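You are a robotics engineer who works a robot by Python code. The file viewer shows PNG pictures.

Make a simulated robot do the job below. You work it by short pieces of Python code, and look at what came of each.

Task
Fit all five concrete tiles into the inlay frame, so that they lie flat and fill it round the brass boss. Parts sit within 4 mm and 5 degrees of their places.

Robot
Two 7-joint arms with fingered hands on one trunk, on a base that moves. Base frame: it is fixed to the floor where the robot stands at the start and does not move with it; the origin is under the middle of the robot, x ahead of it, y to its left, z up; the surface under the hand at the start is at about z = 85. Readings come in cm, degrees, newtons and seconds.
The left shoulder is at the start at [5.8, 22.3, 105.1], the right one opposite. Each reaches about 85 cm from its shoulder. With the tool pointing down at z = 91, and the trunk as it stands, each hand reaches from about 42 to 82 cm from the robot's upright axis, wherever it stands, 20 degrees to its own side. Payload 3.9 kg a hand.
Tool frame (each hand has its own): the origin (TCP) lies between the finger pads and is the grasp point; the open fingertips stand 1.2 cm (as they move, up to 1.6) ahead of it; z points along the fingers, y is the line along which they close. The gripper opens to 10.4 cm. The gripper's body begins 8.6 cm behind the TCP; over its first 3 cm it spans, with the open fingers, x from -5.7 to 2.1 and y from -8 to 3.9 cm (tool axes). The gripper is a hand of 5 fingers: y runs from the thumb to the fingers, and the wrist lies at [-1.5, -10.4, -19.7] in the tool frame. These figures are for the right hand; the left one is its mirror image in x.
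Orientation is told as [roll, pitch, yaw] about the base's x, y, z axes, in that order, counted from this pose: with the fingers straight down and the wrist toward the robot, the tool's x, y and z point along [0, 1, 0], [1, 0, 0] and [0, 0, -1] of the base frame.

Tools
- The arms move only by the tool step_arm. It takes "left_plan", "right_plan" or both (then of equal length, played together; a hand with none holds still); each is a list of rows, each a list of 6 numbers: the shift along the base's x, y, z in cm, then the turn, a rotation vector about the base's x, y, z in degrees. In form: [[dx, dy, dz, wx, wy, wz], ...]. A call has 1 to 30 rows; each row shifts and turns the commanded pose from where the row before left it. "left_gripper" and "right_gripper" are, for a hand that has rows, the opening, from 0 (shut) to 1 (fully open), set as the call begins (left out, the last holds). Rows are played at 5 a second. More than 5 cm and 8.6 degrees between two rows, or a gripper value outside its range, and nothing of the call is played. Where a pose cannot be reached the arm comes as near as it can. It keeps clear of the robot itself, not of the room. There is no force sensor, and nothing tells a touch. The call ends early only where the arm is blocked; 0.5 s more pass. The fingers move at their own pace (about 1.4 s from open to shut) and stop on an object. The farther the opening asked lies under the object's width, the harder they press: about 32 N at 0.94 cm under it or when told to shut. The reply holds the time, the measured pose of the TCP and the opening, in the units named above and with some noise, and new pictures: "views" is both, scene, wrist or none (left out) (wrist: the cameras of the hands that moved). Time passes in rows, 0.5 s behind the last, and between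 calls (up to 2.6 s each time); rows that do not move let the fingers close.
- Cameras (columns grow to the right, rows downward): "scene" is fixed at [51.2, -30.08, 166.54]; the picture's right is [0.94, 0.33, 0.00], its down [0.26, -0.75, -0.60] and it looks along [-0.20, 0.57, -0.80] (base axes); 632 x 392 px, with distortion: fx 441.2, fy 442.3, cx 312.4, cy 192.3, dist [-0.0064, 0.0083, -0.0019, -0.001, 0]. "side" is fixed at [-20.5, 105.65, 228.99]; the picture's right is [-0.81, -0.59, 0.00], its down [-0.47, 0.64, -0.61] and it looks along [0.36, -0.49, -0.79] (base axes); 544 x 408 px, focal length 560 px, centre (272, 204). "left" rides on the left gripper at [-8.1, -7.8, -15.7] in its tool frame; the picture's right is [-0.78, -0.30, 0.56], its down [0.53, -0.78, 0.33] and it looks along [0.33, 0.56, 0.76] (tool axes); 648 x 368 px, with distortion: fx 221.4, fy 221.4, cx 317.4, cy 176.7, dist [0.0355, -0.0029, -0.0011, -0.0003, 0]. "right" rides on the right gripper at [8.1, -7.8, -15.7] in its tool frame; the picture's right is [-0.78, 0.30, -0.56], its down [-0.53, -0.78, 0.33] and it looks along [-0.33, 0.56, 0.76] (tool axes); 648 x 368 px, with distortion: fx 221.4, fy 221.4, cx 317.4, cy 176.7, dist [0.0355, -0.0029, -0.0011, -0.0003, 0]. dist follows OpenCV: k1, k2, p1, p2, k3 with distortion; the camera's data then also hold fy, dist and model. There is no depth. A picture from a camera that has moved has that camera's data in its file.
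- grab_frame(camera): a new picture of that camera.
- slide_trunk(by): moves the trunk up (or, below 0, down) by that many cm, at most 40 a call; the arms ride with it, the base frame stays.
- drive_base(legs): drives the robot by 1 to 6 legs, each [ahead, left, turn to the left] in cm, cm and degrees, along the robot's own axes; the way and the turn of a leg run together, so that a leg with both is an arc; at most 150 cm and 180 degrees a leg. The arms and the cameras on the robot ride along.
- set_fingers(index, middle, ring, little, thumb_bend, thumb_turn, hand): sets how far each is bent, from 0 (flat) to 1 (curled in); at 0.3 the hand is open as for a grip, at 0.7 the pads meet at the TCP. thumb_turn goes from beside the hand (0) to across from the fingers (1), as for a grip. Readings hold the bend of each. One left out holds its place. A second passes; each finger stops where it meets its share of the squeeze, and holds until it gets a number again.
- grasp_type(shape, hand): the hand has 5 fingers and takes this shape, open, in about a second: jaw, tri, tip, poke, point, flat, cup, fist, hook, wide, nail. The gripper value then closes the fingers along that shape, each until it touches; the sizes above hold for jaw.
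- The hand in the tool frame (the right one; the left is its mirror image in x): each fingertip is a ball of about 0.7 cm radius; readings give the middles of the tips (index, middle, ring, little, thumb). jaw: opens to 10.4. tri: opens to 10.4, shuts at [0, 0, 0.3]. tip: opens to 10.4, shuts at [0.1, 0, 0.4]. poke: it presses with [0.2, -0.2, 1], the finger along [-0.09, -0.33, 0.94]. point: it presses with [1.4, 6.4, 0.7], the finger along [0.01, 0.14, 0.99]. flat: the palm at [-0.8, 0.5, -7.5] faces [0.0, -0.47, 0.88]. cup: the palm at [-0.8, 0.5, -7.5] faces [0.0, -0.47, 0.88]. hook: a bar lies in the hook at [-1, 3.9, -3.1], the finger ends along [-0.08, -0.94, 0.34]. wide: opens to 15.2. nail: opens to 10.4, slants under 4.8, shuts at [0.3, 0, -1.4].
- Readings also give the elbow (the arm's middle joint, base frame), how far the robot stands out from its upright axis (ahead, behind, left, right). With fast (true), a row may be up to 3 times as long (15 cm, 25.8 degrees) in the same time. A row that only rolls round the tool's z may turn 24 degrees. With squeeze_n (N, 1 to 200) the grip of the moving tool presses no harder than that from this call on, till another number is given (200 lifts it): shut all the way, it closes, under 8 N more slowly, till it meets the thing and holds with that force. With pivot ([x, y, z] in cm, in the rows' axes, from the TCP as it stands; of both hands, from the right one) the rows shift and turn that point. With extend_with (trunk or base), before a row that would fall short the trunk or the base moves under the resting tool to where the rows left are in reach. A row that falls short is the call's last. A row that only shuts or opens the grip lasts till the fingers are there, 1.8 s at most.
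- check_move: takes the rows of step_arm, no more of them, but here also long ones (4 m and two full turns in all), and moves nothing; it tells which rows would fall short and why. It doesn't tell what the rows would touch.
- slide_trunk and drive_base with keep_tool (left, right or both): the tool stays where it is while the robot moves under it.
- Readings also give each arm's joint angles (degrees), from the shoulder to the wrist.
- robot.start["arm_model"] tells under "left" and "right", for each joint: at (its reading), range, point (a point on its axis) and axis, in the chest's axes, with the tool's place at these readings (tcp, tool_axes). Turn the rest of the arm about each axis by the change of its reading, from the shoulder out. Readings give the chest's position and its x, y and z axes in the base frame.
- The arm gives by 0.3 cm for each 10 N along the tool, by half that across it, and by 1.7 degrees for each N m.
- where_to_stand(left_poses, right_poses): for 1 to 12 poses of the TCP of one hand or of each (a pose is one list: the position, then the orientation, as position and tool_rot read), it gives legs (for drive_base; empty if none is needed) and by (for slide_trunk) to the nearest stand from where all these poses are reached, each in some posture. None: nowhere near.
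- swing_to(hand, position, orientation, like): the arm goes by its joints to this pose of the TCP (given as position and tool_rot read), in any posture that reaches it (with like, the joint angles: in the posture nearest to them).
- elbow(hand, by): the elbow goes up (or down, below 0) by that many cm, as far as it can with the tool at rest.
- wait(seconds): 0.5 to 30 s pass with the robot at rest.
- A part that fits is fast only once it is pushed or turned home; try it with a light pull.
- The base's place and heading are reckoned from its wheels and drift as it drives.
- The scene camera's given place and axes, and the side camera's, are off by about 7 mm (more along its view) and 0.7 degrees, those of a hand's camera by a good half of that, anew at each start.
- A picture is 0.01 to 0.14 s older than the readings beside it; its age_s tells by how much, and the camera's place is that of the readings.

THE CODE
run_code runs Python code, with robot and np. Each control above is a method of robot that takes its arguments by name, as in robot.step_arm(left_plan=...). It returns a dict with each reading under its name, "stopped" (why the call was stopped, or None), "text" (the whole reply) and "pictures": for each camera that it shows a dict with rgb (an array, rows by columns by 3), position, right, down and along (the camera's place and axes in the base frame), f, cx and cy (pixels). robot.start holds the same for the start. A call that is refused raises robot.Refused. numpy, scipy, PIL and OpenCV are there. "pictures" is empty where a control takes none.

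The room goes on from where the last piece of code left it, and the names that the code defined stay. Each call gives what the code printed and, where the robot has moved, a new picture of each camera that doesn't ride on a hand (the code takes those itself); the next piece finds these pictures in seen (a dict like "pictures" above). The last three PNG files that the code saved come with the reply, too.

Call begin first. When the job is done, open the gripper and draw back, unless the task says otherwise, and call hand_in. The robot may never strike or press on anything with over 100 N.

Request:
begin()

```text
The code runs in /workdir/runs/start0.
t: 0.0
left_position: [33.91, 38.63, 110.85]
left_tool_rot: [-0.1, -0.1, 0.0]
left_width: 10.36
left_shape: jaw
left_bend: [0.3, 0.3, 0.3, 0.3, 0.3, 0.97]
left_fingertips: [[-0.65, 5.86, 0.35], [1.15, 5.89, 0.48], [2.77, 5.93, -0.07], [4.29, 5.67, -1.91], [0.04, -5.9, 0.19]]
left_joint angles: [40.3, 104.6, 16.1, 118.2, 107.3, -91.4, 31.3]
left_elbow: [3.04, 54.17, 113.85]
right_position: [43.24, 5.83, 112.6]
right_tool_rot: [-0.2, 0.1, 0.0]
right_width: 10.35
right_shape: jaw
right_bend: [0.3, 0.3, 0.3, 0.3, 0.3, 0.97]
right_fingertips: [[0.57, 5.78, 0.36], [-1.11, 5.85, 0.4], [-2.73, 5.96, -0.05], [-4.29, 5.66, -1.92], [0.02, -5.91, 0.18]]
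right_joint angles: [135.2, 8.4, -78.4, 92.2, -90.9, 101.4, -96.4]
right_elbow: [31.98, -25.35, 124.41]
trunk travel left (down, up): [-17.5, 21.6]
robot x, y, heading: [0.33, 0.23, -0.1]
stands out: [50.9, 42.4, 61.6, 31.0]
chest position: [1.9, 0.34, 105.63]
chest axes: [[0.9859, -0.0003, -0.1672], [0.0, 1.0, -0.0021], [0.1672, 0.0021, 0.9859]]
at 0 s; pictures: scene, side
```

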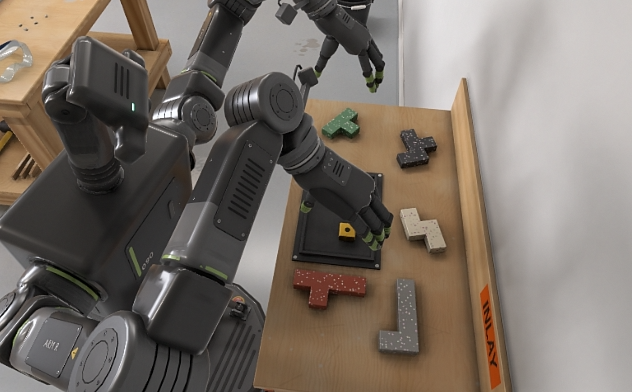

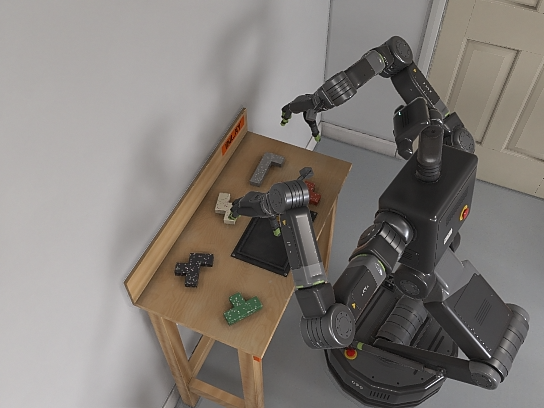

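```python
import cv2, json
from PIL import Image
print(robot.start.keys())
print({k:(v if k!='pictures' else None) for k,v in robot.start.items() if k not in('text',)})
def save(rgb,name,scale=1,crop=None):
    im=rgb
    if crop: im=im[crop[1]:crop[3],crop[0]:crop[2]]
    im=cv2.resize(im,None,fx=scale,fy=scale,interpolation=cv2.INTER_CUBIC)
    Image.fromarray(im).save(name)
P={}
for c in ['left','right','scene']:
    r=robot.grab_frame(camera=c)
    P[c]=r['pictures'][c]
    print({k:v for k,v in P[c].items() if k!='rgb'})
save(P['left']['rgb'],'l.png',2);save(P['right']['rgb'],'r.png',2);save(P['scene']['rgb'],'s.png',4,(250,80,520,392))
```

```text
dict_keys(['stopped', 'text', 't', 'left_position', 'left_tool_rot', 'left_width', 'left_shape', 'left_bend', 'left_fingertips', 'left_joint angles', 'left_elbow', 'right_position', 'right_tool_rot', 'right_width', 'right_shape', 'right_bend', 'right_fingertips', 'right_joint angles', 'right_elbow', 'trunk travel left (down, up)', 'robot x, y, heading', 'stands out', 'chest position', 'chest axes', 'pictures', 'arm_model'])
{'stopped': None, 't': 0.0, 'left_position': [33.91, 38.63, 110.85], 'left_tool_rot': [-0.1, -0.1, 0.0], 'left_width': 10.36, 'left_shape': 'jaw', 'left_bend': [0.3, 0.3, 0.3, 0.3, 0.3, 0.97], 'left_fingertips': [[-0.65, 5.86, 0.35], [1.15, 5.89, 0.48], [2.77, 5.93, -0.07], [4.29, 5.67, -1.91], [0.04, -5.9, 0.19]], 'left_joint angles': [40.3, 104.6, 16.1, 118.2, 107.3, -91.4, 31.3], 'left_elbow': [3.04, 54.17, 113.85], 'right_position': [43.24, 5.83, 112.6], 'right_tool_rot': [-0.2, 0.1, 0.0], 'right_width': 10.35, 'right_shape': 'jaw', 'right_bend': [0.3, 0.3, 0.3, 0.3, 0.3, 0.97], 'right_fingertips': [[0.57, 5.78, 0.36], [-1.11, 5.85, 0.4], [-2.73, 5.96, -0.05], [-4.29, 5.66, -1.92], [0.02, -5.91, 0.18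]], 'right_joint angles': [135.2, 8.4, -78.4, 92.2, -90.9, 101.4, -96.4], 'right_elbow': [31.98, -25.35, 124.41], 'trunk travel left (down, up)': [-17.5, 21.6], 'robot x, y, heading': [0.33, 0.23, -0.1], 'stands out': [50.9, 42.4, 61.6, 31.0], 'chest position': [1.9, 0.34, 105.63], 'chest axes': [[0.9859, -0.0003, -0.1672], [0.0, 1.0, -0.0021], [0.1672, 0.0021, 0.9859]], 'pictures': None, 'arm_model': {'left': {'at': [40.33, 104.6, 16.14, 118.23, 107.28, -91.45, 31.31], 'range': [[-66.0, 170.0], [-23.0, 147.0], [-147.0, 147.0], [2.0, 144.0], [-164.0, 164.0], [-115.0, 115.0], [-172.0, 172.0]], 'point': [[3.91, 15.13, 0.08], [3.91, 22.09, 0.1], [2.3, 31.59, 2.0], [-0.33, 53.63, 8.11], [5.41, 50.23, 15.39], [17.1, 39.52, 28.49], [21.1, 39.54, 24.71]], 'axis': [[0.0003, -1.0, -0.0021], [0.7619, -0.0011, 0.6477], [0.1636, -0.9673, -0.194], [0.8138, 0.2434, -0.5277], [-0.5686, 0.5207, -0.6368], [-0.3561, -0.8537, -0.38], [-0.7269, -0.0025, 0.6867]], 'slides': [False, False, False, False, False, False, False], 'tcp': [30.7, 38.08, 10.79], 'tool_axes': [[-0.0009, 1.0, 0.0027], [0.9859, 0.0004, 0.1673], [0.1673, 0.0028, -0.9859]]}, 'right': {'at': [135.21, 8.44, -78.37, 92.22, -90.88, 101.41, -96.43], 'range': [[-66.0, 170.0], [-23.0, 147.0], [-147.0, 147.0], [2.0, 144.0], [-164.0, 164.0], [-115.0, 115.0], [-172.0, 172.0]], 'point': [[3.92, -15.57, 0.02], [3.93, -22.52, 0.01], [10.77, -23.98, 6.91], [26.66, -25.44, 23.5], [27.38, -16.24, 27.04], [25.95, 3.78, 31.54], [29.95, 3.79, 27.76]], 'axis': [[0.0003, -1.0, -0.0021], [0.7102, 0.0017, -0.704], [0.6964, -0.148, 0.7022], [-0.7164, -0.201, 0.6681], [-0.0692, 0.9733, 0.2187], [-0.6831, 0.1135, -0.7214], [0.7263, 0.0028, -0.6873]], 'slides': [False, False, False, False, False, False, False], 'tcp': [39.53, 5.34, 13.83], 'tool_axes':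 [[-0.001, 1.0, 0.0031], [0.9861, 0.0005, 0.1664], [0.1664, 0.0032, -0.9861]]}}}
{'position': array([ 26.35,  30.52, 126.64]), 'right': array([-0.2962, -0.7769, -0.5556]), 'down': array([-0.777 ,  0.5342, -0.3328]), 'along': array([ 0.5554,  0.3332, -0.7619]), 'f': 221.4, 'cx': 317.4, 'cy': 176.7, 'fy': 221.4, 'dist': array([ 0.0355, -0.0029, -0.0011, -0.0003,  0.    ]), 'model': 'radial', 'age_s': 0.023}
{'position': array([ 35.7 ,  14.  , 128.33]), 'right': array([ 0.2974, -0.7758,  0.5565]), 'down': array([-0.7771, -0.5354, -0.331 ]), 'along': array([ 0.5547, -0.334 , -0.762 ]), 'f': 221.4, 'cx': 317.4, 'cy': 176.7, 'fy': 221.4, 'dist': array([ 0.0355, -0.0029, -0.0011, -0.0003,  0.    ]), 'model': 'radial', 'age_s': 0.019}
{'position': array([ 51.2 , -30.08, 166.54]), 'right': array([0.9442, 0.3294, 0.    ]), 'down': array([ 0.2631, -0.7543, -0.6015]), 'along': array([-0.1981,  0.5679, -0.7989]), 'f': 441.2, 'cx': 312.4, 'cy': 192.3, 'fy': 442.3, 'dist': array([-0.0064,  0.0083, -0.0019, -0.001 ,  0.    ]), 'model': 'radial', 'age_s': 0.039}
at 0 s; pictures: l.png, r.png, s.png
```

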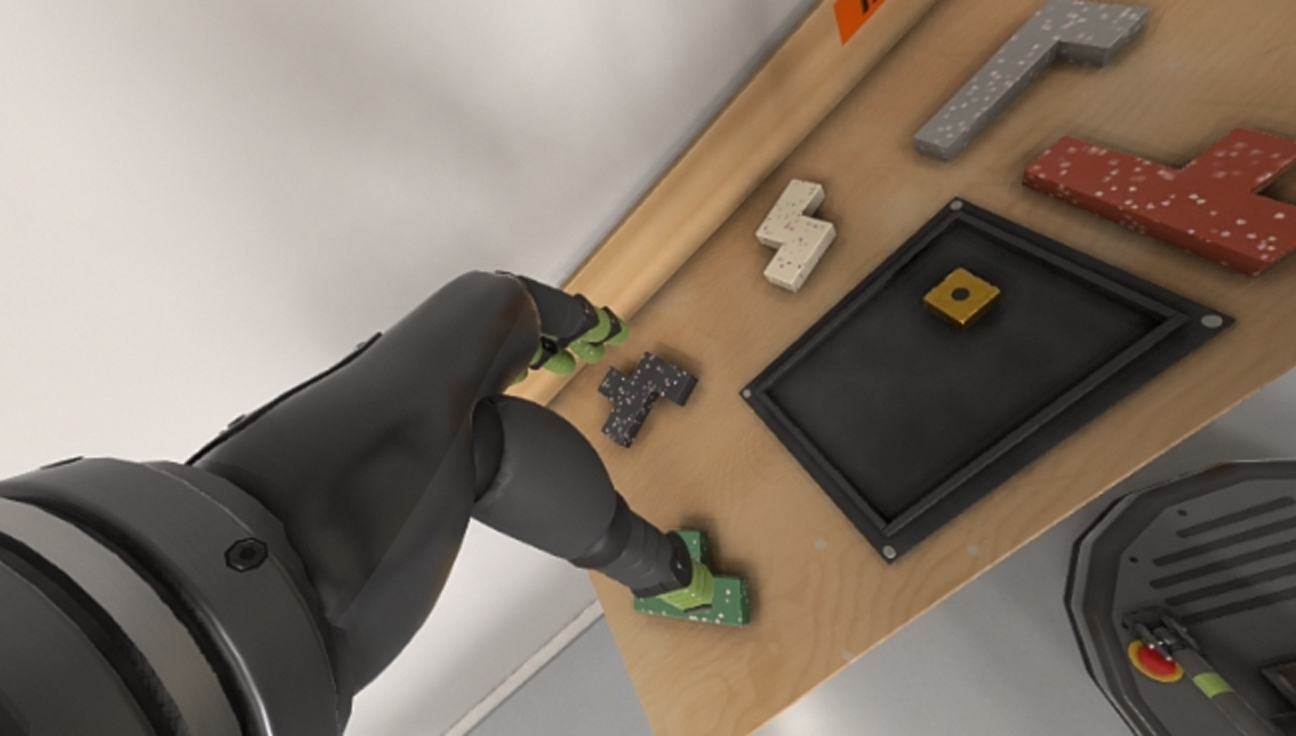

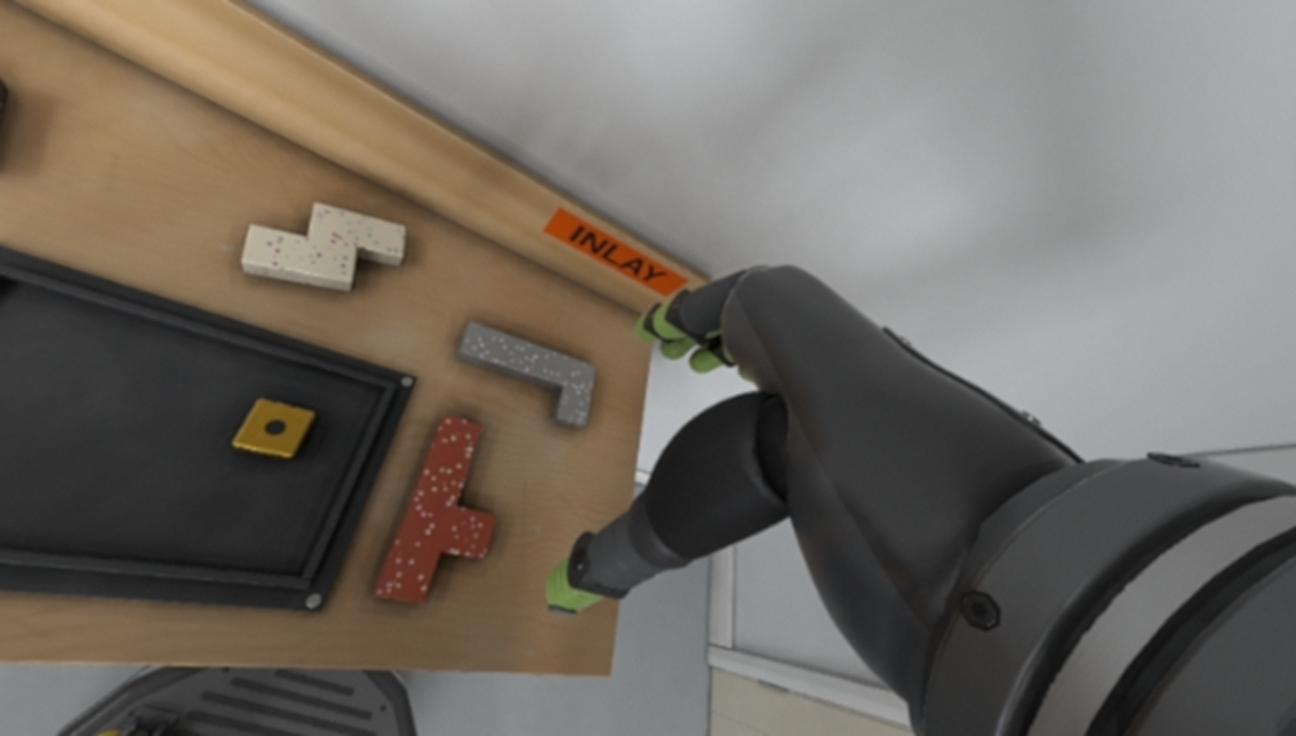

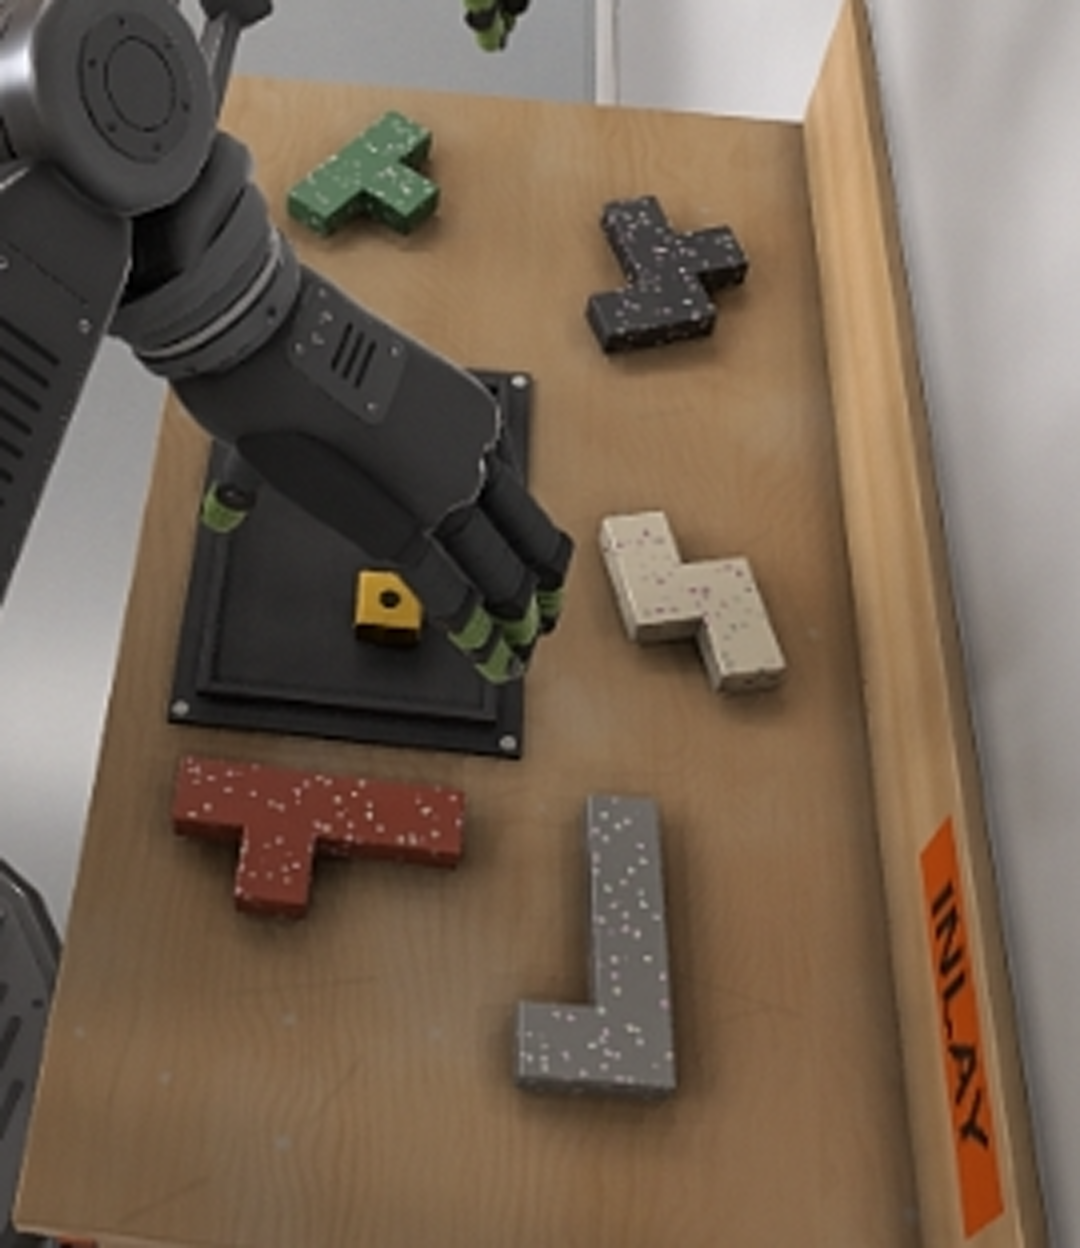

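```python
from scipy.spatial.transform import Rotation as Rot
def camR(p): return np.array([p['right'],p['down'],p['along']],float)
def proj(p,X):
    X=np.asarray(X,float); Q=(X-np.array(p['position']))@camR(p).T
    x=Q[...,0]/Q[...,2]; y=Q[...,1]/Q[...,2]
    d=p.get('dist'); 
    if d is not None:
        k1,k2,p1,p2,k3=d; r2=x*x+y*y; rad=1+k1*r2+k2*r2*r2+k3*r2**3
        x,y=x*rad+2*p1*x*y+p2*(r2+2*x*x), y*rad+p1*(r2+2*y*y)+2*p2*x*y
    return np.stack([p['f']*x+p['cx'],p.get('fy',p['f'])*y+p['cy']],-1)
def ray(p,uv):
    uv=np.asarray(uv,float).reshape(-1,1,2)
    K=np.array([[p['f'],0,p['cx']],[0,p.get('fy',p['f']),p['cy']],[0,0,1]])
    d=p.get('dist'); 
    n=cv2.undistortPointsIter(uv,K,np.array(d,float) if d is not None else np.zeros(5),None,None,(3,100,1e-9)).reshape(-1,2)
    v=np.c_[n,np.ones(len(n))]@camR(p)
    return v/np.linalg.norm(v,axis=1,keepdims=True)
def hit(p,uv,z):
    v=ray(p,uv); o=np.array(p['position'],float)
    return o+v*((z-o[2])/v[:,2])[:,None]
def ortho(p,z,xr,yr,s=12,grid=5):
    # image: up = +x, left=+y
    xs=np.arange(xr[1],xr[0],-1/s); ys=np.arange(yr[1],yr[0],-1/s)
    X,Y=np.meshgrid(xs,ys,indexing='ij')
    W=np.stack([X,Y,np.full_like(X,z)],-1)
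    uv=proj(p,W).astype(np.float32)
    dep=(W-np.array(p['position']))@np.array(p['along'])
    Q=(W-np.array(p['position']))@camR(p).T
    bad=(dep<1)|(np.hypot(Q[...,0],Q[...,1])/np.maximum(Q[...,2],1e-3)>2.0)
    uv[bad]=-10
    im=cv2.remap(p['rgb'],uv[...,0],uv[...,1],cv2.INTER_CUBIC)
    if grid:
        im=im.copy(); ov=im.copy()
        for x in np.arange(np.ceil(xr[0]/grid)*grid,xr[1],grid):
            r=int(round((xr[1]-x)*s)); cv2.line(ov,(0,r),(im.shape[1],r),(0,255,255),1); cv2.putText(im,'%g'%x,(2,r-2),0,0.45,(0,255,255),1);cv2.putText(ov,'%g'%x,(2,r-2),0,0.45,(0,255,255),1)
        for y in np.arange(np.ceil(yr[0]/grid)*grid,yr[1],grid):
            c=int(round((yr[1]-y)*s)); cv2.line(ov,(c,0),(c,im.shape[0]),(0,255,255),1); cv2.putText(im,'%g'%y,(c+2,12),0,0.45,(0,255,255),1);cv2.putText(ov,'%g'%y,(c+2,12),0,0.45,(0,255,255),1)
        im=cv2.addWeighted(im,0.7,ov,0.3,0)
    return im
for c in P:
    Image.fromarray(ortho(P[c],87,(15,80),(-30,65),12)).save('o_%s.png'%c)
```

```text
at 0 s; pictures: o_left.png, o_right.png, o_scene.png
```

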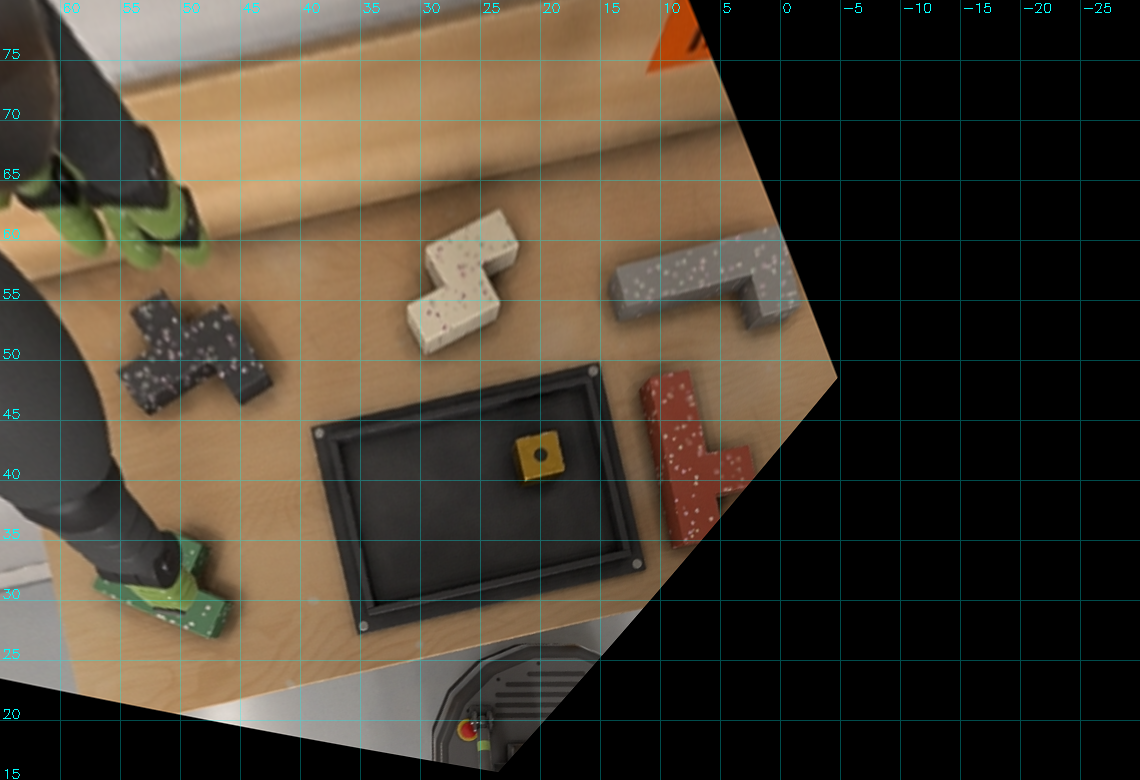

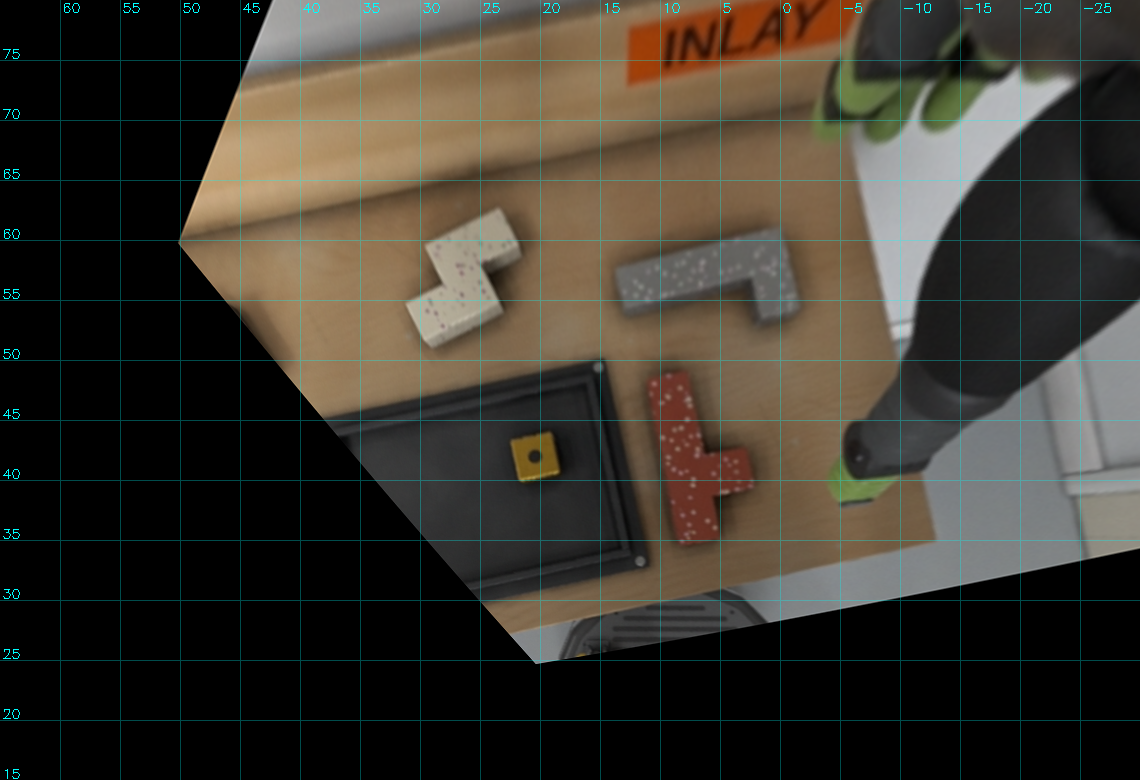

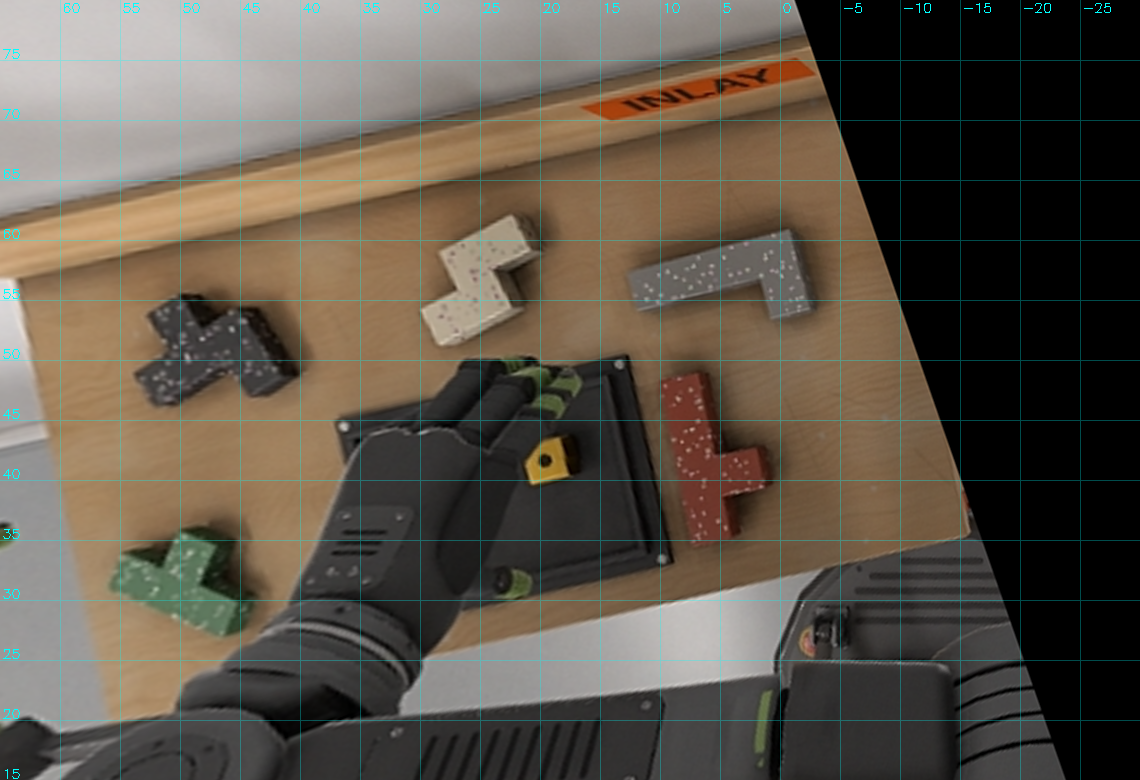

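```python
shapes={'L':[(0,0),(0,1),(0,2),(0,3),(1,3)],'Y':[(0,0),(1,0),(2,0),(3,0),(2,1)],'S':[(0,1),(0,2),(1,0),(1,1)],'F':[(1,0),(1,1),(1,2),(0,1),(2,2)],'T':[(1,0),(1,1),(1,2),(0,1)]}
def norm(c):
    r0=min(a for a,b in c);c0=min(b for a,b in c);return tuple(sorted((a-r0,b-c0) for a,b in c))
def oris(c,flip):
    o={}
    for f in ([0,1] if flip else [0]):
        cc=[(a,-b) if f else (a,b) for a,b in c]
        for k in range(4):
            o.setdefault(norm(cc),(f,k*90)); cc=[(-b,a) for a,b in cc] # ccw
    return o
def solve(flip,boss=(1,4)):
    O={n:oris(c,flip) for n,c in shapes.items()}; sols=[]
    def rec(g,left,info):
        if not left: sols.append((dict(g),dict(info)));return
        cell=next((r,c) for r in range(4) for c in range(6) if (r,c) not in g)
        for n in left:
            for o,t in O[n].items():
                cs=[(a-o[0][0]+cell[0],b-o[0][1]+cell[1]) for a,b in o]
                if all(0<=a<4 and 0<=b<6 and (a,b) not in g for a,b in cs):
                    g2=dict(g); g2.update({c:n for c in cs}); rec(g2,[m for m in left if m!=n],{**info,n:t})
    rec({boss:'#'},list(shapes),{}); return sols
for flip in (0,1):
    print('flip',flip)
    for g,i in solve(flip):
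        print(i); print('\n'.join(' '.join(g[(r,c)] for c in range(6)) for r in range(4)))
```

```text
flip 0
{'T': (0, 270), 'Y': (0, 270), 'L': (0, 270), 'F': (0, 270), 'S': (0, 0)}
T Y Y Y Y L
T T Y F # L
T S S F F L
S S F F L L
flip 1
{'T': (0, 270), 'Y': (0, 270), 'L': (0, 270), 'F': (0, 270), 'S': (0, 0)}
T Y Y Y Y L
T T Y F # L
T S S F F L
S S F F L L
at 0 s; pictures: none, as the robot has not moved
```

```python
r=robot.wait(seconds=0.5); print(r['text'])
th=11.5
def cellxy(r_,c_,C=(38.6,25.1),a=3.55,th=th):
    t=np.radians(th); up=np.array([np.cos(t),np.sin(t)]); lf=np.array([-np.sin(t),np.cos(t)])
    return np.array(C)+up*(1.5-r_)*a+lf*(2.5-c_)*a
poses={'Lpick':([57.3,5,87.3],13),'Lplace':([*cellxy(1.8,5),88],-78.5),
'Spick':([57,26.5,87.3],26),'Splace':([*cellxy(2.5,1),88],11.5),
'Fpick':([51,49,87.3],31),'Fplace':([*cellxy(2.2,3.5),88],-78.5),
'Tpick':([32,50.5,87.3],-24),'Tplace':([*cellxy(1,0.5),88],-78.5),
'Ypick':([41,6,87.3],100),'Yplace':([*cellxy(0.5,2.2),88],11.5)}
for k,(p,y) in poses.items():
    for h in ('left','right'):
        try:
            w=robot.where_to_stand(**{h+'_poses':[[*map(float,p),0,0,y]]})
            print(k,np.round(p,1),h,{a:b for a,b in w.items() if a in('legs','by')} or w['text'])
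        except Exception as e: print(k,h,e)
```

```text
t: 0.5
left_position: [33.91, 38.63, 110.82]
left_tool_rot: [-0.1, 0.0, 0.0]
left_width: 10.36
left_shape: jaw
left_bend: [0.3, 0.3, 0.3, 0.3, 0.3, 0.97]
left_fingertips: [[-0.65, 5.86, 0.35], [1.15, 5.89, 0.48], [2.77, 5.93, -0.07], [4.29, 5.67, -1.91], [0.04, -5.9, 0.19]]
left_joint angles: [40.4, 104.5, 16.1, 118.3, 107.3, -91.5, 31.3]
left_elbow: [3.04, 54.17, 113.85]
right_position: [43.25, 5.81, 112.61]
right_tool_rot: [-0.2, 0.1, 0.0]
right_width: 10.35
right_shape: jaw
right_bend: [0.3, 0.3, 0.3, 0.3, 0.3, 0.97]
right_fingertips: [[0.57, 5.78, 0.36], [-1.11, 5.85, 0.4], [-2.73, 5.96, -0.05], [-4.29, 5.66, -1.92], [0.02, -5.91, 0.18]]
right_joint angles: [135.2, 8.4, -78.4, 92.1, -90.9, 101.5, -96.5]
right_elbow: [31.98, -25.35, 124.41]
trunk travel left (down, up): [-17.5, 21.6]
robot x, y, heading: [0.33, 0.23, -0.1]
stands out: [50.9, 42.4, 61.6, 30.9]
chest position: [1.9, 0.34, 105.63]
chest axes: [[0.9859, -0.0004, -0.1672], [0.0, 1.0, -0.0021], [0.1672, 0.0021, 0.9859]]
Lpick [57.3  5.  87.3] left {'legs': [], 'by': 0.0}
Lpick [57.3  5.  87.3] right {'legs': [], 'by': 0.0}
Lplace [39.3 16.2 88. ] left {'legs': [], 'by': 0.0}
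Lplace [39.3 16.2 88. ] right {'legs': [[0.0, 7.5, 0.0]], 'by': 0.0}
Spick [57.  26.5 87.3] left {'legs': [], 'by': 0.0}
Spick [57.  26.5 87.3] right {'legs': [[7.5, 7.5, 0.0]], 'by': 0.0}
Splace [34.1 29.6 88. ] left {'legs': [], 'by': 10.0}
Splace [34.1 29.6 88. ] right {'legs': [[0.0, 7.5, 0.0]], 'by': 0.0}
Fpick [51.  49.  87.3] left {'legs': [], 'by': 0.0}
Fpick [51.  49.  87.3] right {'legs': [[15.0, 22.5, 0.0]], 'by': 0.0}
Fplace [36.9 21.1 88. ] left {'legs': [], 'by': 0.0}
Fplace [36.9 21.1 88. ] right {'legs': [[0.0, 15.0, 0.0]], 'by': 0.0}
Tpick [32.  50.5 87.3] left {'legs': [], 'by': 0.0}
Tpick [32.  50.5 87.3] right {'legs': [[-7.5, 37.5, 0.0]], 'by': 0.0}
Tplace [38.9 32.4 88. ] left {'legs': [], 'by': 0.0}
Tplace [38.9 32.4 88. ] right {'legs': [[7.5, 22.5, 0.0]], 'by': 0.0}
Ypick [41.   6.  87.3] left {'legs': [], 'by': 10.0}
Ypick [41.   6.  87.3] right {'legs': [], 'by': 0.0}
Yplace [41.9 26.9 88. ] left {'legs': [], 'by': 0.0}
Yplace [41.9 26.9 88. ] right {'legs': [[0.0, 7.5, 0.0]], 'by': 0.0}
at 1 s; pictures: scene, side
```

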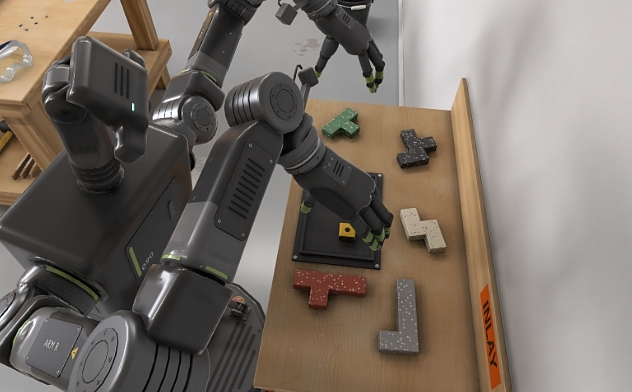

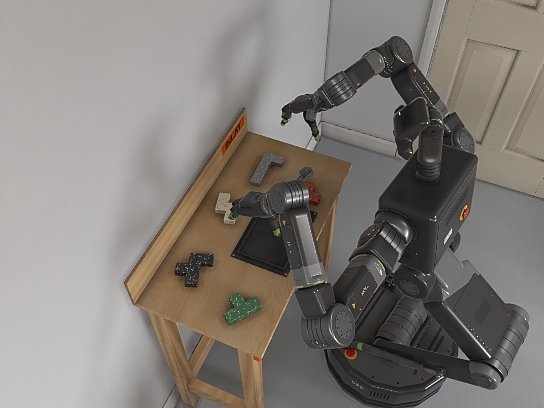

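```python
from scipy.optimize import least_squares
R0=np.array([[0,1,0],[1,0,0],[0,0,-1]],float).T
def toolR(rpy): return Rot.from_euler('xyz',rpy,degrees=True).as_matrix()@R0
AM=robot.start['arm_model']
def fk(h,q):
    m=AM[h]; R=np.eye(3); t=np.zeros(3); el=None
    for i in range(7):
        ax=np.array(m['axis'][i]); ax=ax/np.linalg.norm(ax); p=np.array(m['point'][i])
        Ri=cv2.Rodrigues(ax*np.radians(q[i]-m['at'][i]))[0]
        if i==3: el=R@p+t
        t=t+R@(p-Ri@p); R=R@Ri
    return R@np.array(m['tcp'])+t, R@np.array(m['tool_axes']).T, el
def chest(r): return np.array(r['chest position']),np.array(r['chest axes']).T
def ik(h,p,R,q0,cp,cR,w=0.02):
    lo,hi=np.array(AM[h]['range']).T; mid=(lo+hi)/2; half=(hi-lo)/2
    pc=cR.T@(np.array(p)-cp); Rc=cR.T@R
    def f(q):
        a,b,_=fk(h,q); 
        return np.r_[a-pc, cv2.Rodrigues(b@Rc.T)[0].ravel()*30, w*10*((q-mid)/half)**4]
    s=least_squares(f,np.clip(q0,lo+.1,hi-.1),bounds=(lo,hi),max_nfev=60)
    e=f(s.x); return s.x,np.linalg.norm(e[:6]),np.min(np.minimum(s.x-lo,hi-s.x)),cR@fk(h,s.x)[2]+cp
cp,cR=chest(r)
a,b,e=fk('left',r['left_joint angles']); print(cR@a+cp,cR@e+cp)
ql=np.array(r['left_joint angles']); qr=np.array(r['right_joint angles'])
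import time
for d in [(0,0,0),(-8,0,0),(-8,0,5),(-8,8,0),(-5,10,5)]:
    print('shift',d)
    for k,(p,y) in poses.items():
        h='right' if k[0]=='Y' else 'left'
        q,e,m,el=ik(h,p,toolR([0,0,y]),ql if h=='left' else qr,cp+np.array(d),cR)
        print(' ',k,h,np.round(q),round(e,2),round(m),np.round(el))
    q,e,m,el=ik('left',poses['Ypick'][0],toolR([0,0,100]),ql,cp+np.array(d),cR); print('  Ypick left',np.round(q),round(e,2),round(m),np.round(el))
```

```text
[ 33.94820492  38.40037047 111.01206681] [  2.94943091  54.00279542 113.51648963]
shift (0, 0, 0)
  Lpick left [-66. 147.  76. 107.  62. -74.  93.] 5.68 0 [ 34.  39. 112.]
  Lplace left [ 82.  63. -64. 124. 102. -68. -21.] 0.0 20 [ 22.  51. 101.]
  Spick left [-48. 136.  50. 106.  69. -65.  92.] 0.0 11 [ 27.  44. 117.]
  Splace left [ 68.  85. -47. 144.  67. -86.  68.] 3.47 0 [ 10.  55. 104.]
  Fpick left [ 63.  78. -44. 104.  56. -78.  53.] 0.0 37 [ 13.  54. 101.]
  Fplace left [ 74.  73. -55. 127. 107. -69. -29.] 0.0 17 [ 16.  53. 101.]
  Tpick left [-23.  58.  64. 114.  90. -90. -26.] 0.0 25 [-2. 51. 91.]
  Tplace left [ 54.  82. -35. 112. 117. -77. -52.] 0.0 32 [ 11.  55. 102.]
  Ypick right [ 124.   19. -115.  119.  -90.   29. -172.] 7.69 0 [ 35. -31. 117.]
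  Yplace right [ 106.  -23.  -90.   76. -121.   87.  -91.] 0.56 0 [ 35.  -8. 108.]
  Ypick left [ -66.  147.   82.  113.  100. -109.  172.] 11.93 0 [ 33.  39. 112.]
shift (-8, 0, 0)
  Lpick left [-66. 147.  74.  97.  63. -64.  85.] 8.68 0 [ 26.  39. 112.]
  Lplace left [ 83.  53. -63. 106. 102. -73. -29.] 0.0 38 [ 18.  48. 100.]
  Spick left [-57. 144.  56.  85.  73. -62.  81.] 0.0 3 [ 23.  40. 115.]
  Splace left [-18. 114.  26. 137.  63. -63.  84.] 0.0 7 [  6.  52. 117.]
  Fpick left [ 67.  60. -38.  85.  46. -83.  42.] 0.0 32 [13. 50. 97.]
  Fplace left [ 83.  63. -64. 109. 107. -72. -35.] 0.0 35 [ 14.  51. 101.]
  Tpick left [ -5.  67.  41. 104.  87. -85. -23.] 0.0 30 [-4. 53. 93.]
  Tplace left [ 83.  71. -65.  95. 116. -79. -56.] 0.0 36 [ 10.  53. 102.]
  Ypick right [ 133.   12. -131.  111.  -90.   10. -172.] 11.38 0 [ 26. -28. 122.]
  Yplace right [ 104.  -23.  -90.   62. -121.   79. -104.] 0.75 0 [ 27.  -8. 107.]
  Ypick left [ -66.  147.   81.  108.   95. -107.  172.] 12.92 0 [ 26.  39. 112.]
shift (-8, 0, 5)
  Lpick left [-66. 147.  67.  98.  60. -59.  90.] 9.54 0 [ 26.  39. 116.]
  Lplace left [ 79.  54. -67. 106.  99. -67. -32.] 0.0 38 [ 17.  48. 103.]
  Spick left [ 89.  41. -79.  85.  47. -80.  71.] 0.0 35 [ 23.  42. 105.]
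  Splace left [ 85.  78. -79. 137.  49. -78.  75.] 0.0 7 [  6.  54. 108.]
  Fpick left [ 55.  56. -28.  85.  39. -81.  40.] 0.0 34 [13. 49. 98.]
  Fplace left [ 71.  62. -59. 110. 102. -70. -38.] 0.0 34 [ 13.  51. 103.]
  Tpick left [-10.  64.  39. 103.  85. -77. -26.] 0.0 38 [-5. 52. 97.]
  Tplace left [ 71.  70. -57.  95. 112. -76. -58.] 0.0 39 [ 10.  53. 105.]
  Ypick right [ 131.   -1. -147.   83. -164.  -38.  -94.] 0.22 0 [ 27. -20. 126.]
  Yplace right [  96.  -23.  -90.   62. -130.   79. -103.] 0.75 0 [ 27.  -8. 108.]
  Ypick left [ -66.  147.   74.  109.   94. -100.  172.] 13.44 0 [ 26.  39. 117.]
shift (-8, 8, 0)
  Lpick left [-66. 147.  75. 101.  61. -62.  90.] 14.45 0 [ 26.  47. 112.]
  Lplace left [ 89.  43. -72. 106.  97. -67. -19.] 0.0 38 [ 23.  52. 101.]
  Spick left [-66. 147.  72.  87.  65. -73.  86.] 1.42 0 [ 26.  47. 112.]
  Splace left [-35. 128.  46. 139.  64. -69. 101.] 0.0 5 [ 14.  55. 119.]
  Fpick left [ 87.  62. -69.  94.  52. -82.  61.] 0.0 33 [ 15.  58. 102.]
  Fplace left [ 88.  53. -70. 112. 101. -68. -22.] 0.0 32 [ 19.  55. 101.]
  Tpick left [-16.  72.  43. 118.  87. -74.  -8.] 0.0 26 [-5. 62. 97.]
  Tplace left [ 82.  64. -62. 103. 109. -75. -42.] 0.0 40 [ 13.  59. 101.]
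  Ypick right [ 137.   11. -147.   92. -164.  -40.  -99.] 3.9 0 [ 24. -20. 124.]
  Yplace right [ 112.  -10.  -98.   80. -114.   76.  -96.] 0.0 13 [ 29.  -7. 111.]
  Ypick left [ -66.  147.   82.  110.   97. -101.  172.] 19.03 0 [ 25.  47. 112.]
shift (-5, 10, 5)
  Lpick left [-66. 147.  70. 106.  58. -59.  97.] 15.68 0 [ 29.  49. 116.]
  Lplace left [ 82.  43. -73. 112.  88. -63. -13.] 0.0 32 [ 25.  53. 103.]
  Spick left [-66. 147.  65.  95.  62. -70.  96.] 2.03 0 [ 29.  49. 116.]
  Splace left [-46. 133.  45. 144.  52. -73. 115.] 0.23 0 [ 21.  55. 122.]
  Fpick left [ 76.  64. -65. 103.  47. -81.  68.] 0.0 34 [ 16.  61. 104.]
  Fplace left [ 76.  52. -66. 119.  90. -65. -17.] 0.0 25 [ 21.  57. 102.]
  Tpick left [-20.  62.  42. 125.  80. -74.  -8.] 0.0 19 [-5. 62. 97.]
  Tplace left [ 68.  65. -56. 111. 102. -70. -39.] 0.0 33 [ 15.  61. 103.]
  Ypick right [ 133.   16. -147.  101. -164.  -30. -106.] 4.71 0 [ 28. -20. 126.]
  Yplace right [ 107.   -7. -102.   90. -120.   76.  -87.] 0.0 16 [ 33.  -6. 114.]
  Ypick left [-66. 147.  77. 113.  97. -94. 172.] 20.5 0 [ 29.  49. 117.]
at 1 s; pictures: none, as the robot has not moved
```

```python
seeds=[[83,53,-63,106,102,-73,-29],[89,41,-79,85,47,-80,71],[-5,67,41,104,87,-85,-23],[40,104,16,118,107,-91,31],[80,40,-60,100,0,-80,120],[100,70,-40,100,150,-80,-110]]
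def best(h,p,y,cp,cR,rp=(0,0)):
    out=[]
    for s in seeds:
        s=np.array(s,float)
        if h=='right': s=s*np.array([1,1,1,1,-1,-1,1])
        out.append(ik(h,p,toolR([*rp,y]),s,cp,cR))
    out.sort(key=lambda o:(round(o[1],1),-o[2])); return out[0]
for d,hd in [((-8,0,5),0),((-8,-8,5),0),((-6,-8,5),11.5),((-8,-4,8),11.5)]:
    Rz=Rot.from_euler('z',hd,degrees=True).as_matrix()
    c2=Rz@cp+np.array(d); R2=Rz@cR
    print('shift',d,hd)
    L=list(poses.items())+[('Yp-80',(poses['Ypick'][0],-80)),('Ypl-168',(poses['Yplace'][0],-168.5)),('Yp100@F',([48,42,87.3],100))]
    for k,(p,y) in L:
        q,e,m,el=best('left',p,y,c2,R2)
        print(' ',k,np.round(q),round(e,2),round(m),np.round(el))
```

```text
shift (-8, 0, 5) 0
  Lpick [100.  15. -96.  75.  55. -75.  79.] 0.0 38 [ 30.  29. 110.]
  Lplace [ 77.  54. -65. 106.  98. -68. -32.] 0.0 38 [ 17.  48. 103.]
  Spick [ 97.  41. -91.  85.  53. -75.  75.] 0.0 40 [ 24.  43. 109.]
  Splace [ 84.  78. -79. 137.  49. -78.  75.] 0.0 7 [  6.  54. 108.]
  Fpick [ 79.  67. -68.  85.  53. -69.  53.] 0.0 46 [ 12.  52. 106.]
  Fplace [ 73.  63. -61. 110. 102. -69. -38.] 0.0 34 [ 13.  51. 104.]
  Tpick [ 75. 102. -76. 103. 112. -46. -32.] 0.0 41 [ -7.  55. 113.]
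  Tplace [ 82.  71. -72.  95. -64.  72. 120.] 0.0 43 [ 10.  53. 107.]
  Ypick [ 121.   -3. -126.   79.  113.  -97.  167.] 0.0 5 [ 29.  19. 121.]
  Yplace [ 85.  64. -78. 123.  49. -80.  72.] 0.0 21 [ 14.  51. 106.]
  Yp-80 [ 75.  36. -62. 100.  86. -71. -23.] 0.0 44 [23. 40. 99.]
  Ypl-168 [ 108.   35. -111.   66.  127. -107. -139.] 0.0 8 [ 25.  40. 113.]
  Yp100@F [ 112.   45. -116.   78.   74.  -99.  131.] 0.0 16 [ 22.  44. 114.]
shift (-8, -8, 5) 0
  Lpick [ 98.  27. -93.  82.  53. -74.  74.] 0.0 41 [ 28.  28. 109.]
  Lplace [ 74.  62. -61. 102. 106. -71. -45.] 0.0 42 [ 13.  43. 104.]
  Spick [ 92.  49. -84.  82.  52. -72.  64.] 0.0 43 [ 20.  38. 107.]
  Splace [ -0.  84.   8. 131.  54. -70.  57.] 0.0 13 [ -1.  47. 107.]
  Fpick [ 79.  68. -66.  72.  59. -62.  38.] 0.0 53 [ 11.  44. 106.]
  Fplace [ 66.  70. -53. 103. 109. -74. -51.] 0.0 41 [  9.  45. 104.]
  Tpick [ 90. 100. -87.  86. 119. -55. -48.] 0.0 45 [ -6.  47. 111.]
  Tplace [ 74.  73. -61.  84. 117. -81. -72.] 0.0 34 [  8.  45. 106.]
  Ypick [ 123.   10. -128.   89.  108.  -95.  166.] 0.0 6 [ 28.  19. 122.]
  Yplace [ 56.  70. -44. 119.  51. -78.  54.] 0.0 25 [  8.  45. 103.]
  Yp-80 [ 77.  48. -65. 101.  97. -69. -33.] 0.0 43 [ 20.  38. 102.]
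  Ypl-168 [ 109.   41. -115.   61.  124. -110. -150.] 0.0 5 [ 24.  34. 114.]
  Yp100@F [ 108.   52. -110.   72.   67.  -97.  119.] 0.0 18 [ 19.  39. 113.]
shift (-6, -8, 5) 11.5
  Lpick [ 96.  12. -90.  74.  53. -73.  69.] 0.0 35 [ 26.  26. 108.]
  Lplace [ 83.  48. -71.  96. 106. -71. -47.] 0.0 44 [ 13.  42. 104.]
  Spick [ 93.  33. -85.  75.  53. -70.  62.] 0.0 45 [ 20.  37. 107.]
  Splace [ 81.  74. -74. 127.  54. -70.  58.] 0.0 17 [ -0.  48. 107.]
  Fpick [ 92.  53. -82.  66.  63. -59.  39.] 0.0 56 [ 11.  44. 107.]
  Fplace [ 81.  55. -69.  98. 109. -73. -52.] 0.0 42 [  9.  44. 104.]
  Tpick [ 60.  83. -50.  84. 109. -61. -43.] 0.0 54 [ -6.  48. 107.]
  Tplace [ 94.  59. -86.  78. -57.  77. 105.] 0.0 38 [  8.  45. 108.]
  Ypick [ 120.   -3. -123.   82.  107.  -97.  162.] 0.0 10 [ 26.  18. 121.]
  Yplace [ 80.  58. -69. 114.  52. -75.  56.] 0.0 30 [  8.  45. 104.]
  Yp-80 [ 85.  34. -76.  95. 100. -66. -36.] 0.0 49 [ 19.  37. 104.]
  Ypl-168 [ 107.   23. -114.   51.  124. -112. -154.] 0.0 3 [ 23.  32. 113.]
  Yp100@F [ 107.   35. -110.   64.   69.  -95.  117.] 0.0 20 [ 19.  37. 113.]
shift (-8, -4, 8) 11.5
  Lpick [ 91.   3. -87.  62.  47. -72.  67.] 0.0 26 [ 25.  25. 108.]
  Lplace [ 81.  41. -72.  93. 101. -68. -45.] 0.0 47 [ 14.  44. 105.]
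  Spick [ 91.  26. -86.  69.  50. -69.  65.] 0.0 46 [ 20.  37. 109.]
  Splace [ 78.  65. -76. 126.  46. -73.  65.] 0.0 18 [  2.  50. 108.]
  Fpick [ 89.  48. -83.  66.  58. -58.  45.] 0.0 57 [ 11.  46. 109.]
  Fplace [ 80.  49. -72.  96. 105. -69. -50.] 0.0 46 [ 10.  46. 106.]
  Tpick [ 53.  79. -46.  89. 102. -56. -35.] 0.0 55 [ -7.  52. 108.]
  Tplace [ 89.  54. -83.  79. -61.  73. 108.] 0.0 42 [  8.  48. 109.]
  Ypick [ 112.   -9. -120.   70.  102. -100.  161.] 0.0 11 [ 25.  18. 119.]
  Yplace [ 78.  50. -73. 111.  46. -76.  61.] 0.0 33 [  9.  47. 105.]
  Yp-80 [ 82.  27. -76.  89.  95. -65. -36.] 0.0 50 [ 19.  38. 105.]
  Ypl-168 [ 102.   16. -111.   43.  122. -111. -154.] 0.0 4 [ 23.  33. 114.]
  Yp100@F [ 102.   28. -109.   59.   69.  -95.  120.] 0.0 20 [ 20.  38. 114.]
at 1 s; pictures: none, as the robot has not moved
```

```python
def brief(r):
    print('stopped',r['stopped'],'t',r['t'],'L',r['left_position'],r['left_tool_rot'],'w',r['left_width'],'q',r['left_joint angles'],'| R',r['right_position'],r['right_tool_rot'],'base',r['robot x, y, heading'],'chest',r['chest position'])
r=robot.slide_trunk(by=5); brief(r)
c=robot.check_move(right_plan=[[-8,-40,0,0,0,0]]); print(c['text'])
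r=robot.drive_base(legs=[[-7,-8,8]]); brief(r); print(r['text'])
```

```text
stopped None t 1.8 L [34.12, 38.65, 115.92] [-0.2, 0.3, 0.1] w 10.36 q [32.6, 109.3, 14.4, 116.3, 108.7, -84.8, 29.6] | R [43.31, 5.78, 117.49] [-0.3, 0.2, 0.0] base [0.34, 0.23, -0.1] chest [-0.04, 0.2, 110.75]
every row is in reach
right fingertips at the last pose, as now bent (base frame): [[41.0, -33.7, 117.4], [41.1, -35.4, 117.3], [41.1, -37.1, 117.7], [40.9, -38.6, 119.6], [29.3, -34.3, 117.5]]
stopped None t 3.7 L [21.87, 34.57, 115.87] [-0.2, 0.2, 7.9] w 10.38 q [33.0, 109.0, 14.2, 116.4, 108.5, -85.0, 29.6] | R [35.59, 3.36, 117.54] [-0.2, 0.2, 7.9] base [-6.57, -8.25, 7.7] chest [-6.59, -8.12, 110.52]
t: 3.7
left_position: [21.87, 34.57, 115.87]
left_tool_rot: [-0.2, 0.2, 7.9]
left_width: 10.38
left_shape: jaw
left_bend: [0.3, 0.3, 0.3, 0.3, 0.3, 0.97]
left_fingertips: [[-0.65, 5.86, 0.35], [1.15, 5.89, 0.48], [2.77, 5.93, -0.07], [4.29, 5.67, -1.91], [0.04, -5.9, 0.19]]
left_joint angles: [33.0, 109.0, 14.2, 116.4, 108.5, -85.0, 29.6]
left_elbow: [-13.31, 44.14, 121.27]
right_position: [35.59, 3.36, 117.54]
right_tool_rot: [-0.2, 0.2, 7.9]
right_width: 10.39
right_shape: jaw
right_bend: [0.3, 0.3, 0.3, 0.3, 0.3, 0.97]
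right_fingertips: [[0.57, 5.78, 0.36], [-1.11, 5.85, 0.4], [-2.73, 5.96, -0.05], [-4.29, 5.66, -1.92], [0.02, -5.91, 0.18]]
right_joint angles: [129.5, 7.8, -78.0, 89.5, -93.5, 101.6, -99.2]
right_elbow: [27.35, -28.66, 129.03]
trunk travel left (down, up): [-22.2, 16.9]
robot x, y, heading: [-6.57, -8.25, 7.7]
stands out: [50.9, 40.6, 61.0, 30.7]
chest position: [-6.59, -8.12, 110.52]
chest axes: [[0.9852, 0.1364, -0.1041], [-0.1374, 0.9905, -0.0024], [0.1028, 0.0167, 0.9946]]
at 4 s; pictures: scene, side
```

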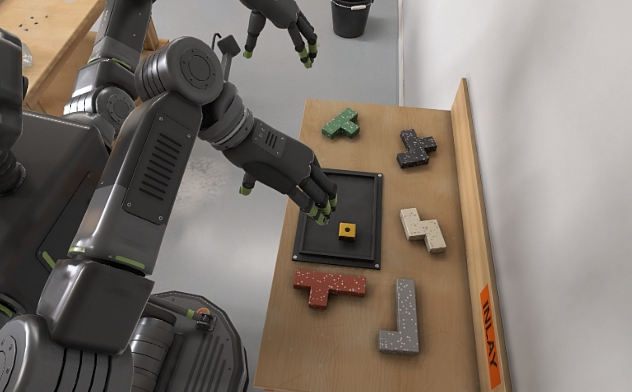

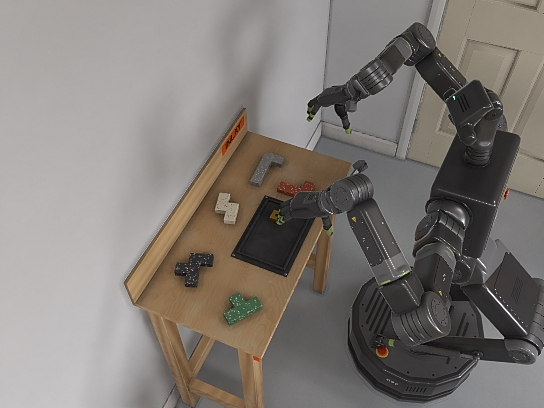

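```python
S={'r':r}
def pose(h='left',r=None):
    r=r or S['r']; return np.array(r[h+'_position'],float),toolR(r[h+'_tool_rot'])
def rows_to(h,p,R,step=3.0,astep=6.0):
    p0,Ra=pose(h); dp=np.array(p,float)-p0
    w=np.degrees(Rot.from_matrix(R@Ra.T).as_rotvec()) if R is not None else np.zeros(3)
    n=int(max(1,np.ceil(np.linalg.norm(dp)/step),np.ceil(np.linalg.norm(w)/astep)))
    return [list(map(float,np.r_[dp/n,w/n]))]*n
def step(h,rows,**kw):
    for i in range(0,len(rows),30):
        r=robot.step_arm(**{h+'_plan':rows[i:i+30]},**kw); S['r']=r
        if r['stopped']: print('STOPPED',r['stopped']); break
    return r
def move(p,rpy=None,h='left',step_=3.0,astep=6.0,R=None,pad=0,**kw):
    if rpy is not None: R=toolR(rpy)
    return step(h,rows_to(h,p,R,step_,astep)+[[0]*6]*pad,**kw)
def upd(r): S['r']=r; return r
r=move([30,-42,115],[0,0,0],h='right',step_=4); brief(r); print(r['right_joint angles'],r['right_elbow'])
cp,cR=chest(r)
q,e,m,el=ik('left',[38,35,108],toolR([0,0,0]),[80,58,-69,114,52,-75,56],cp,cR); print(q,e,m,el)
r=upd(robot.swing_to(hand='left',position=[38,35,108],orientation=[0,0,0],like=[float(x) for x in q])); brief(r); print(r['left_elbow'])
```

```text
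stopped None t 7.2 L [21.78, 34.29, 115.99] [-0.1, 0.1, 7.9] w 10.38 q [33.1, 108.5, 13.7, 116.7, 108.0, -85.0, 29.7] | R [29.74, -42.22, 115.37] [0.1, -0.3, 0.0] base [-6.57, -8.24, 7.7] chest [-6.75, -8.32, 110.91]
[133.2, 85.8, -71.4, 122.3, -83.4, 108.9, -136.9] [7.98, -61.73, 113.91]
[112.9293662   70.81459645 -80.04546633  99.58172373  86.60630607
 -80.39849444  21.83229435] 0.00022433795965609582 34.60150555808711 [  1.76948102  45.72649355 114.75096049]
stopped None t 10.4 L [38.04, 35.02, 107.96] [0.0, 0.3, 0.3] w 10.38 q [105.6, 70.2, -71.6, 100.0, 84.3, -82.9, 22.2] | R [29.88, -42.25, 115.41] [0.1, -0.2, -0.1] base [-6.57, -8.24, 7.7] chest [-6.81, -8.42, 111.27]
[2.2, 45.51, 114.01]
at 10 s; pictures: scene, side
```

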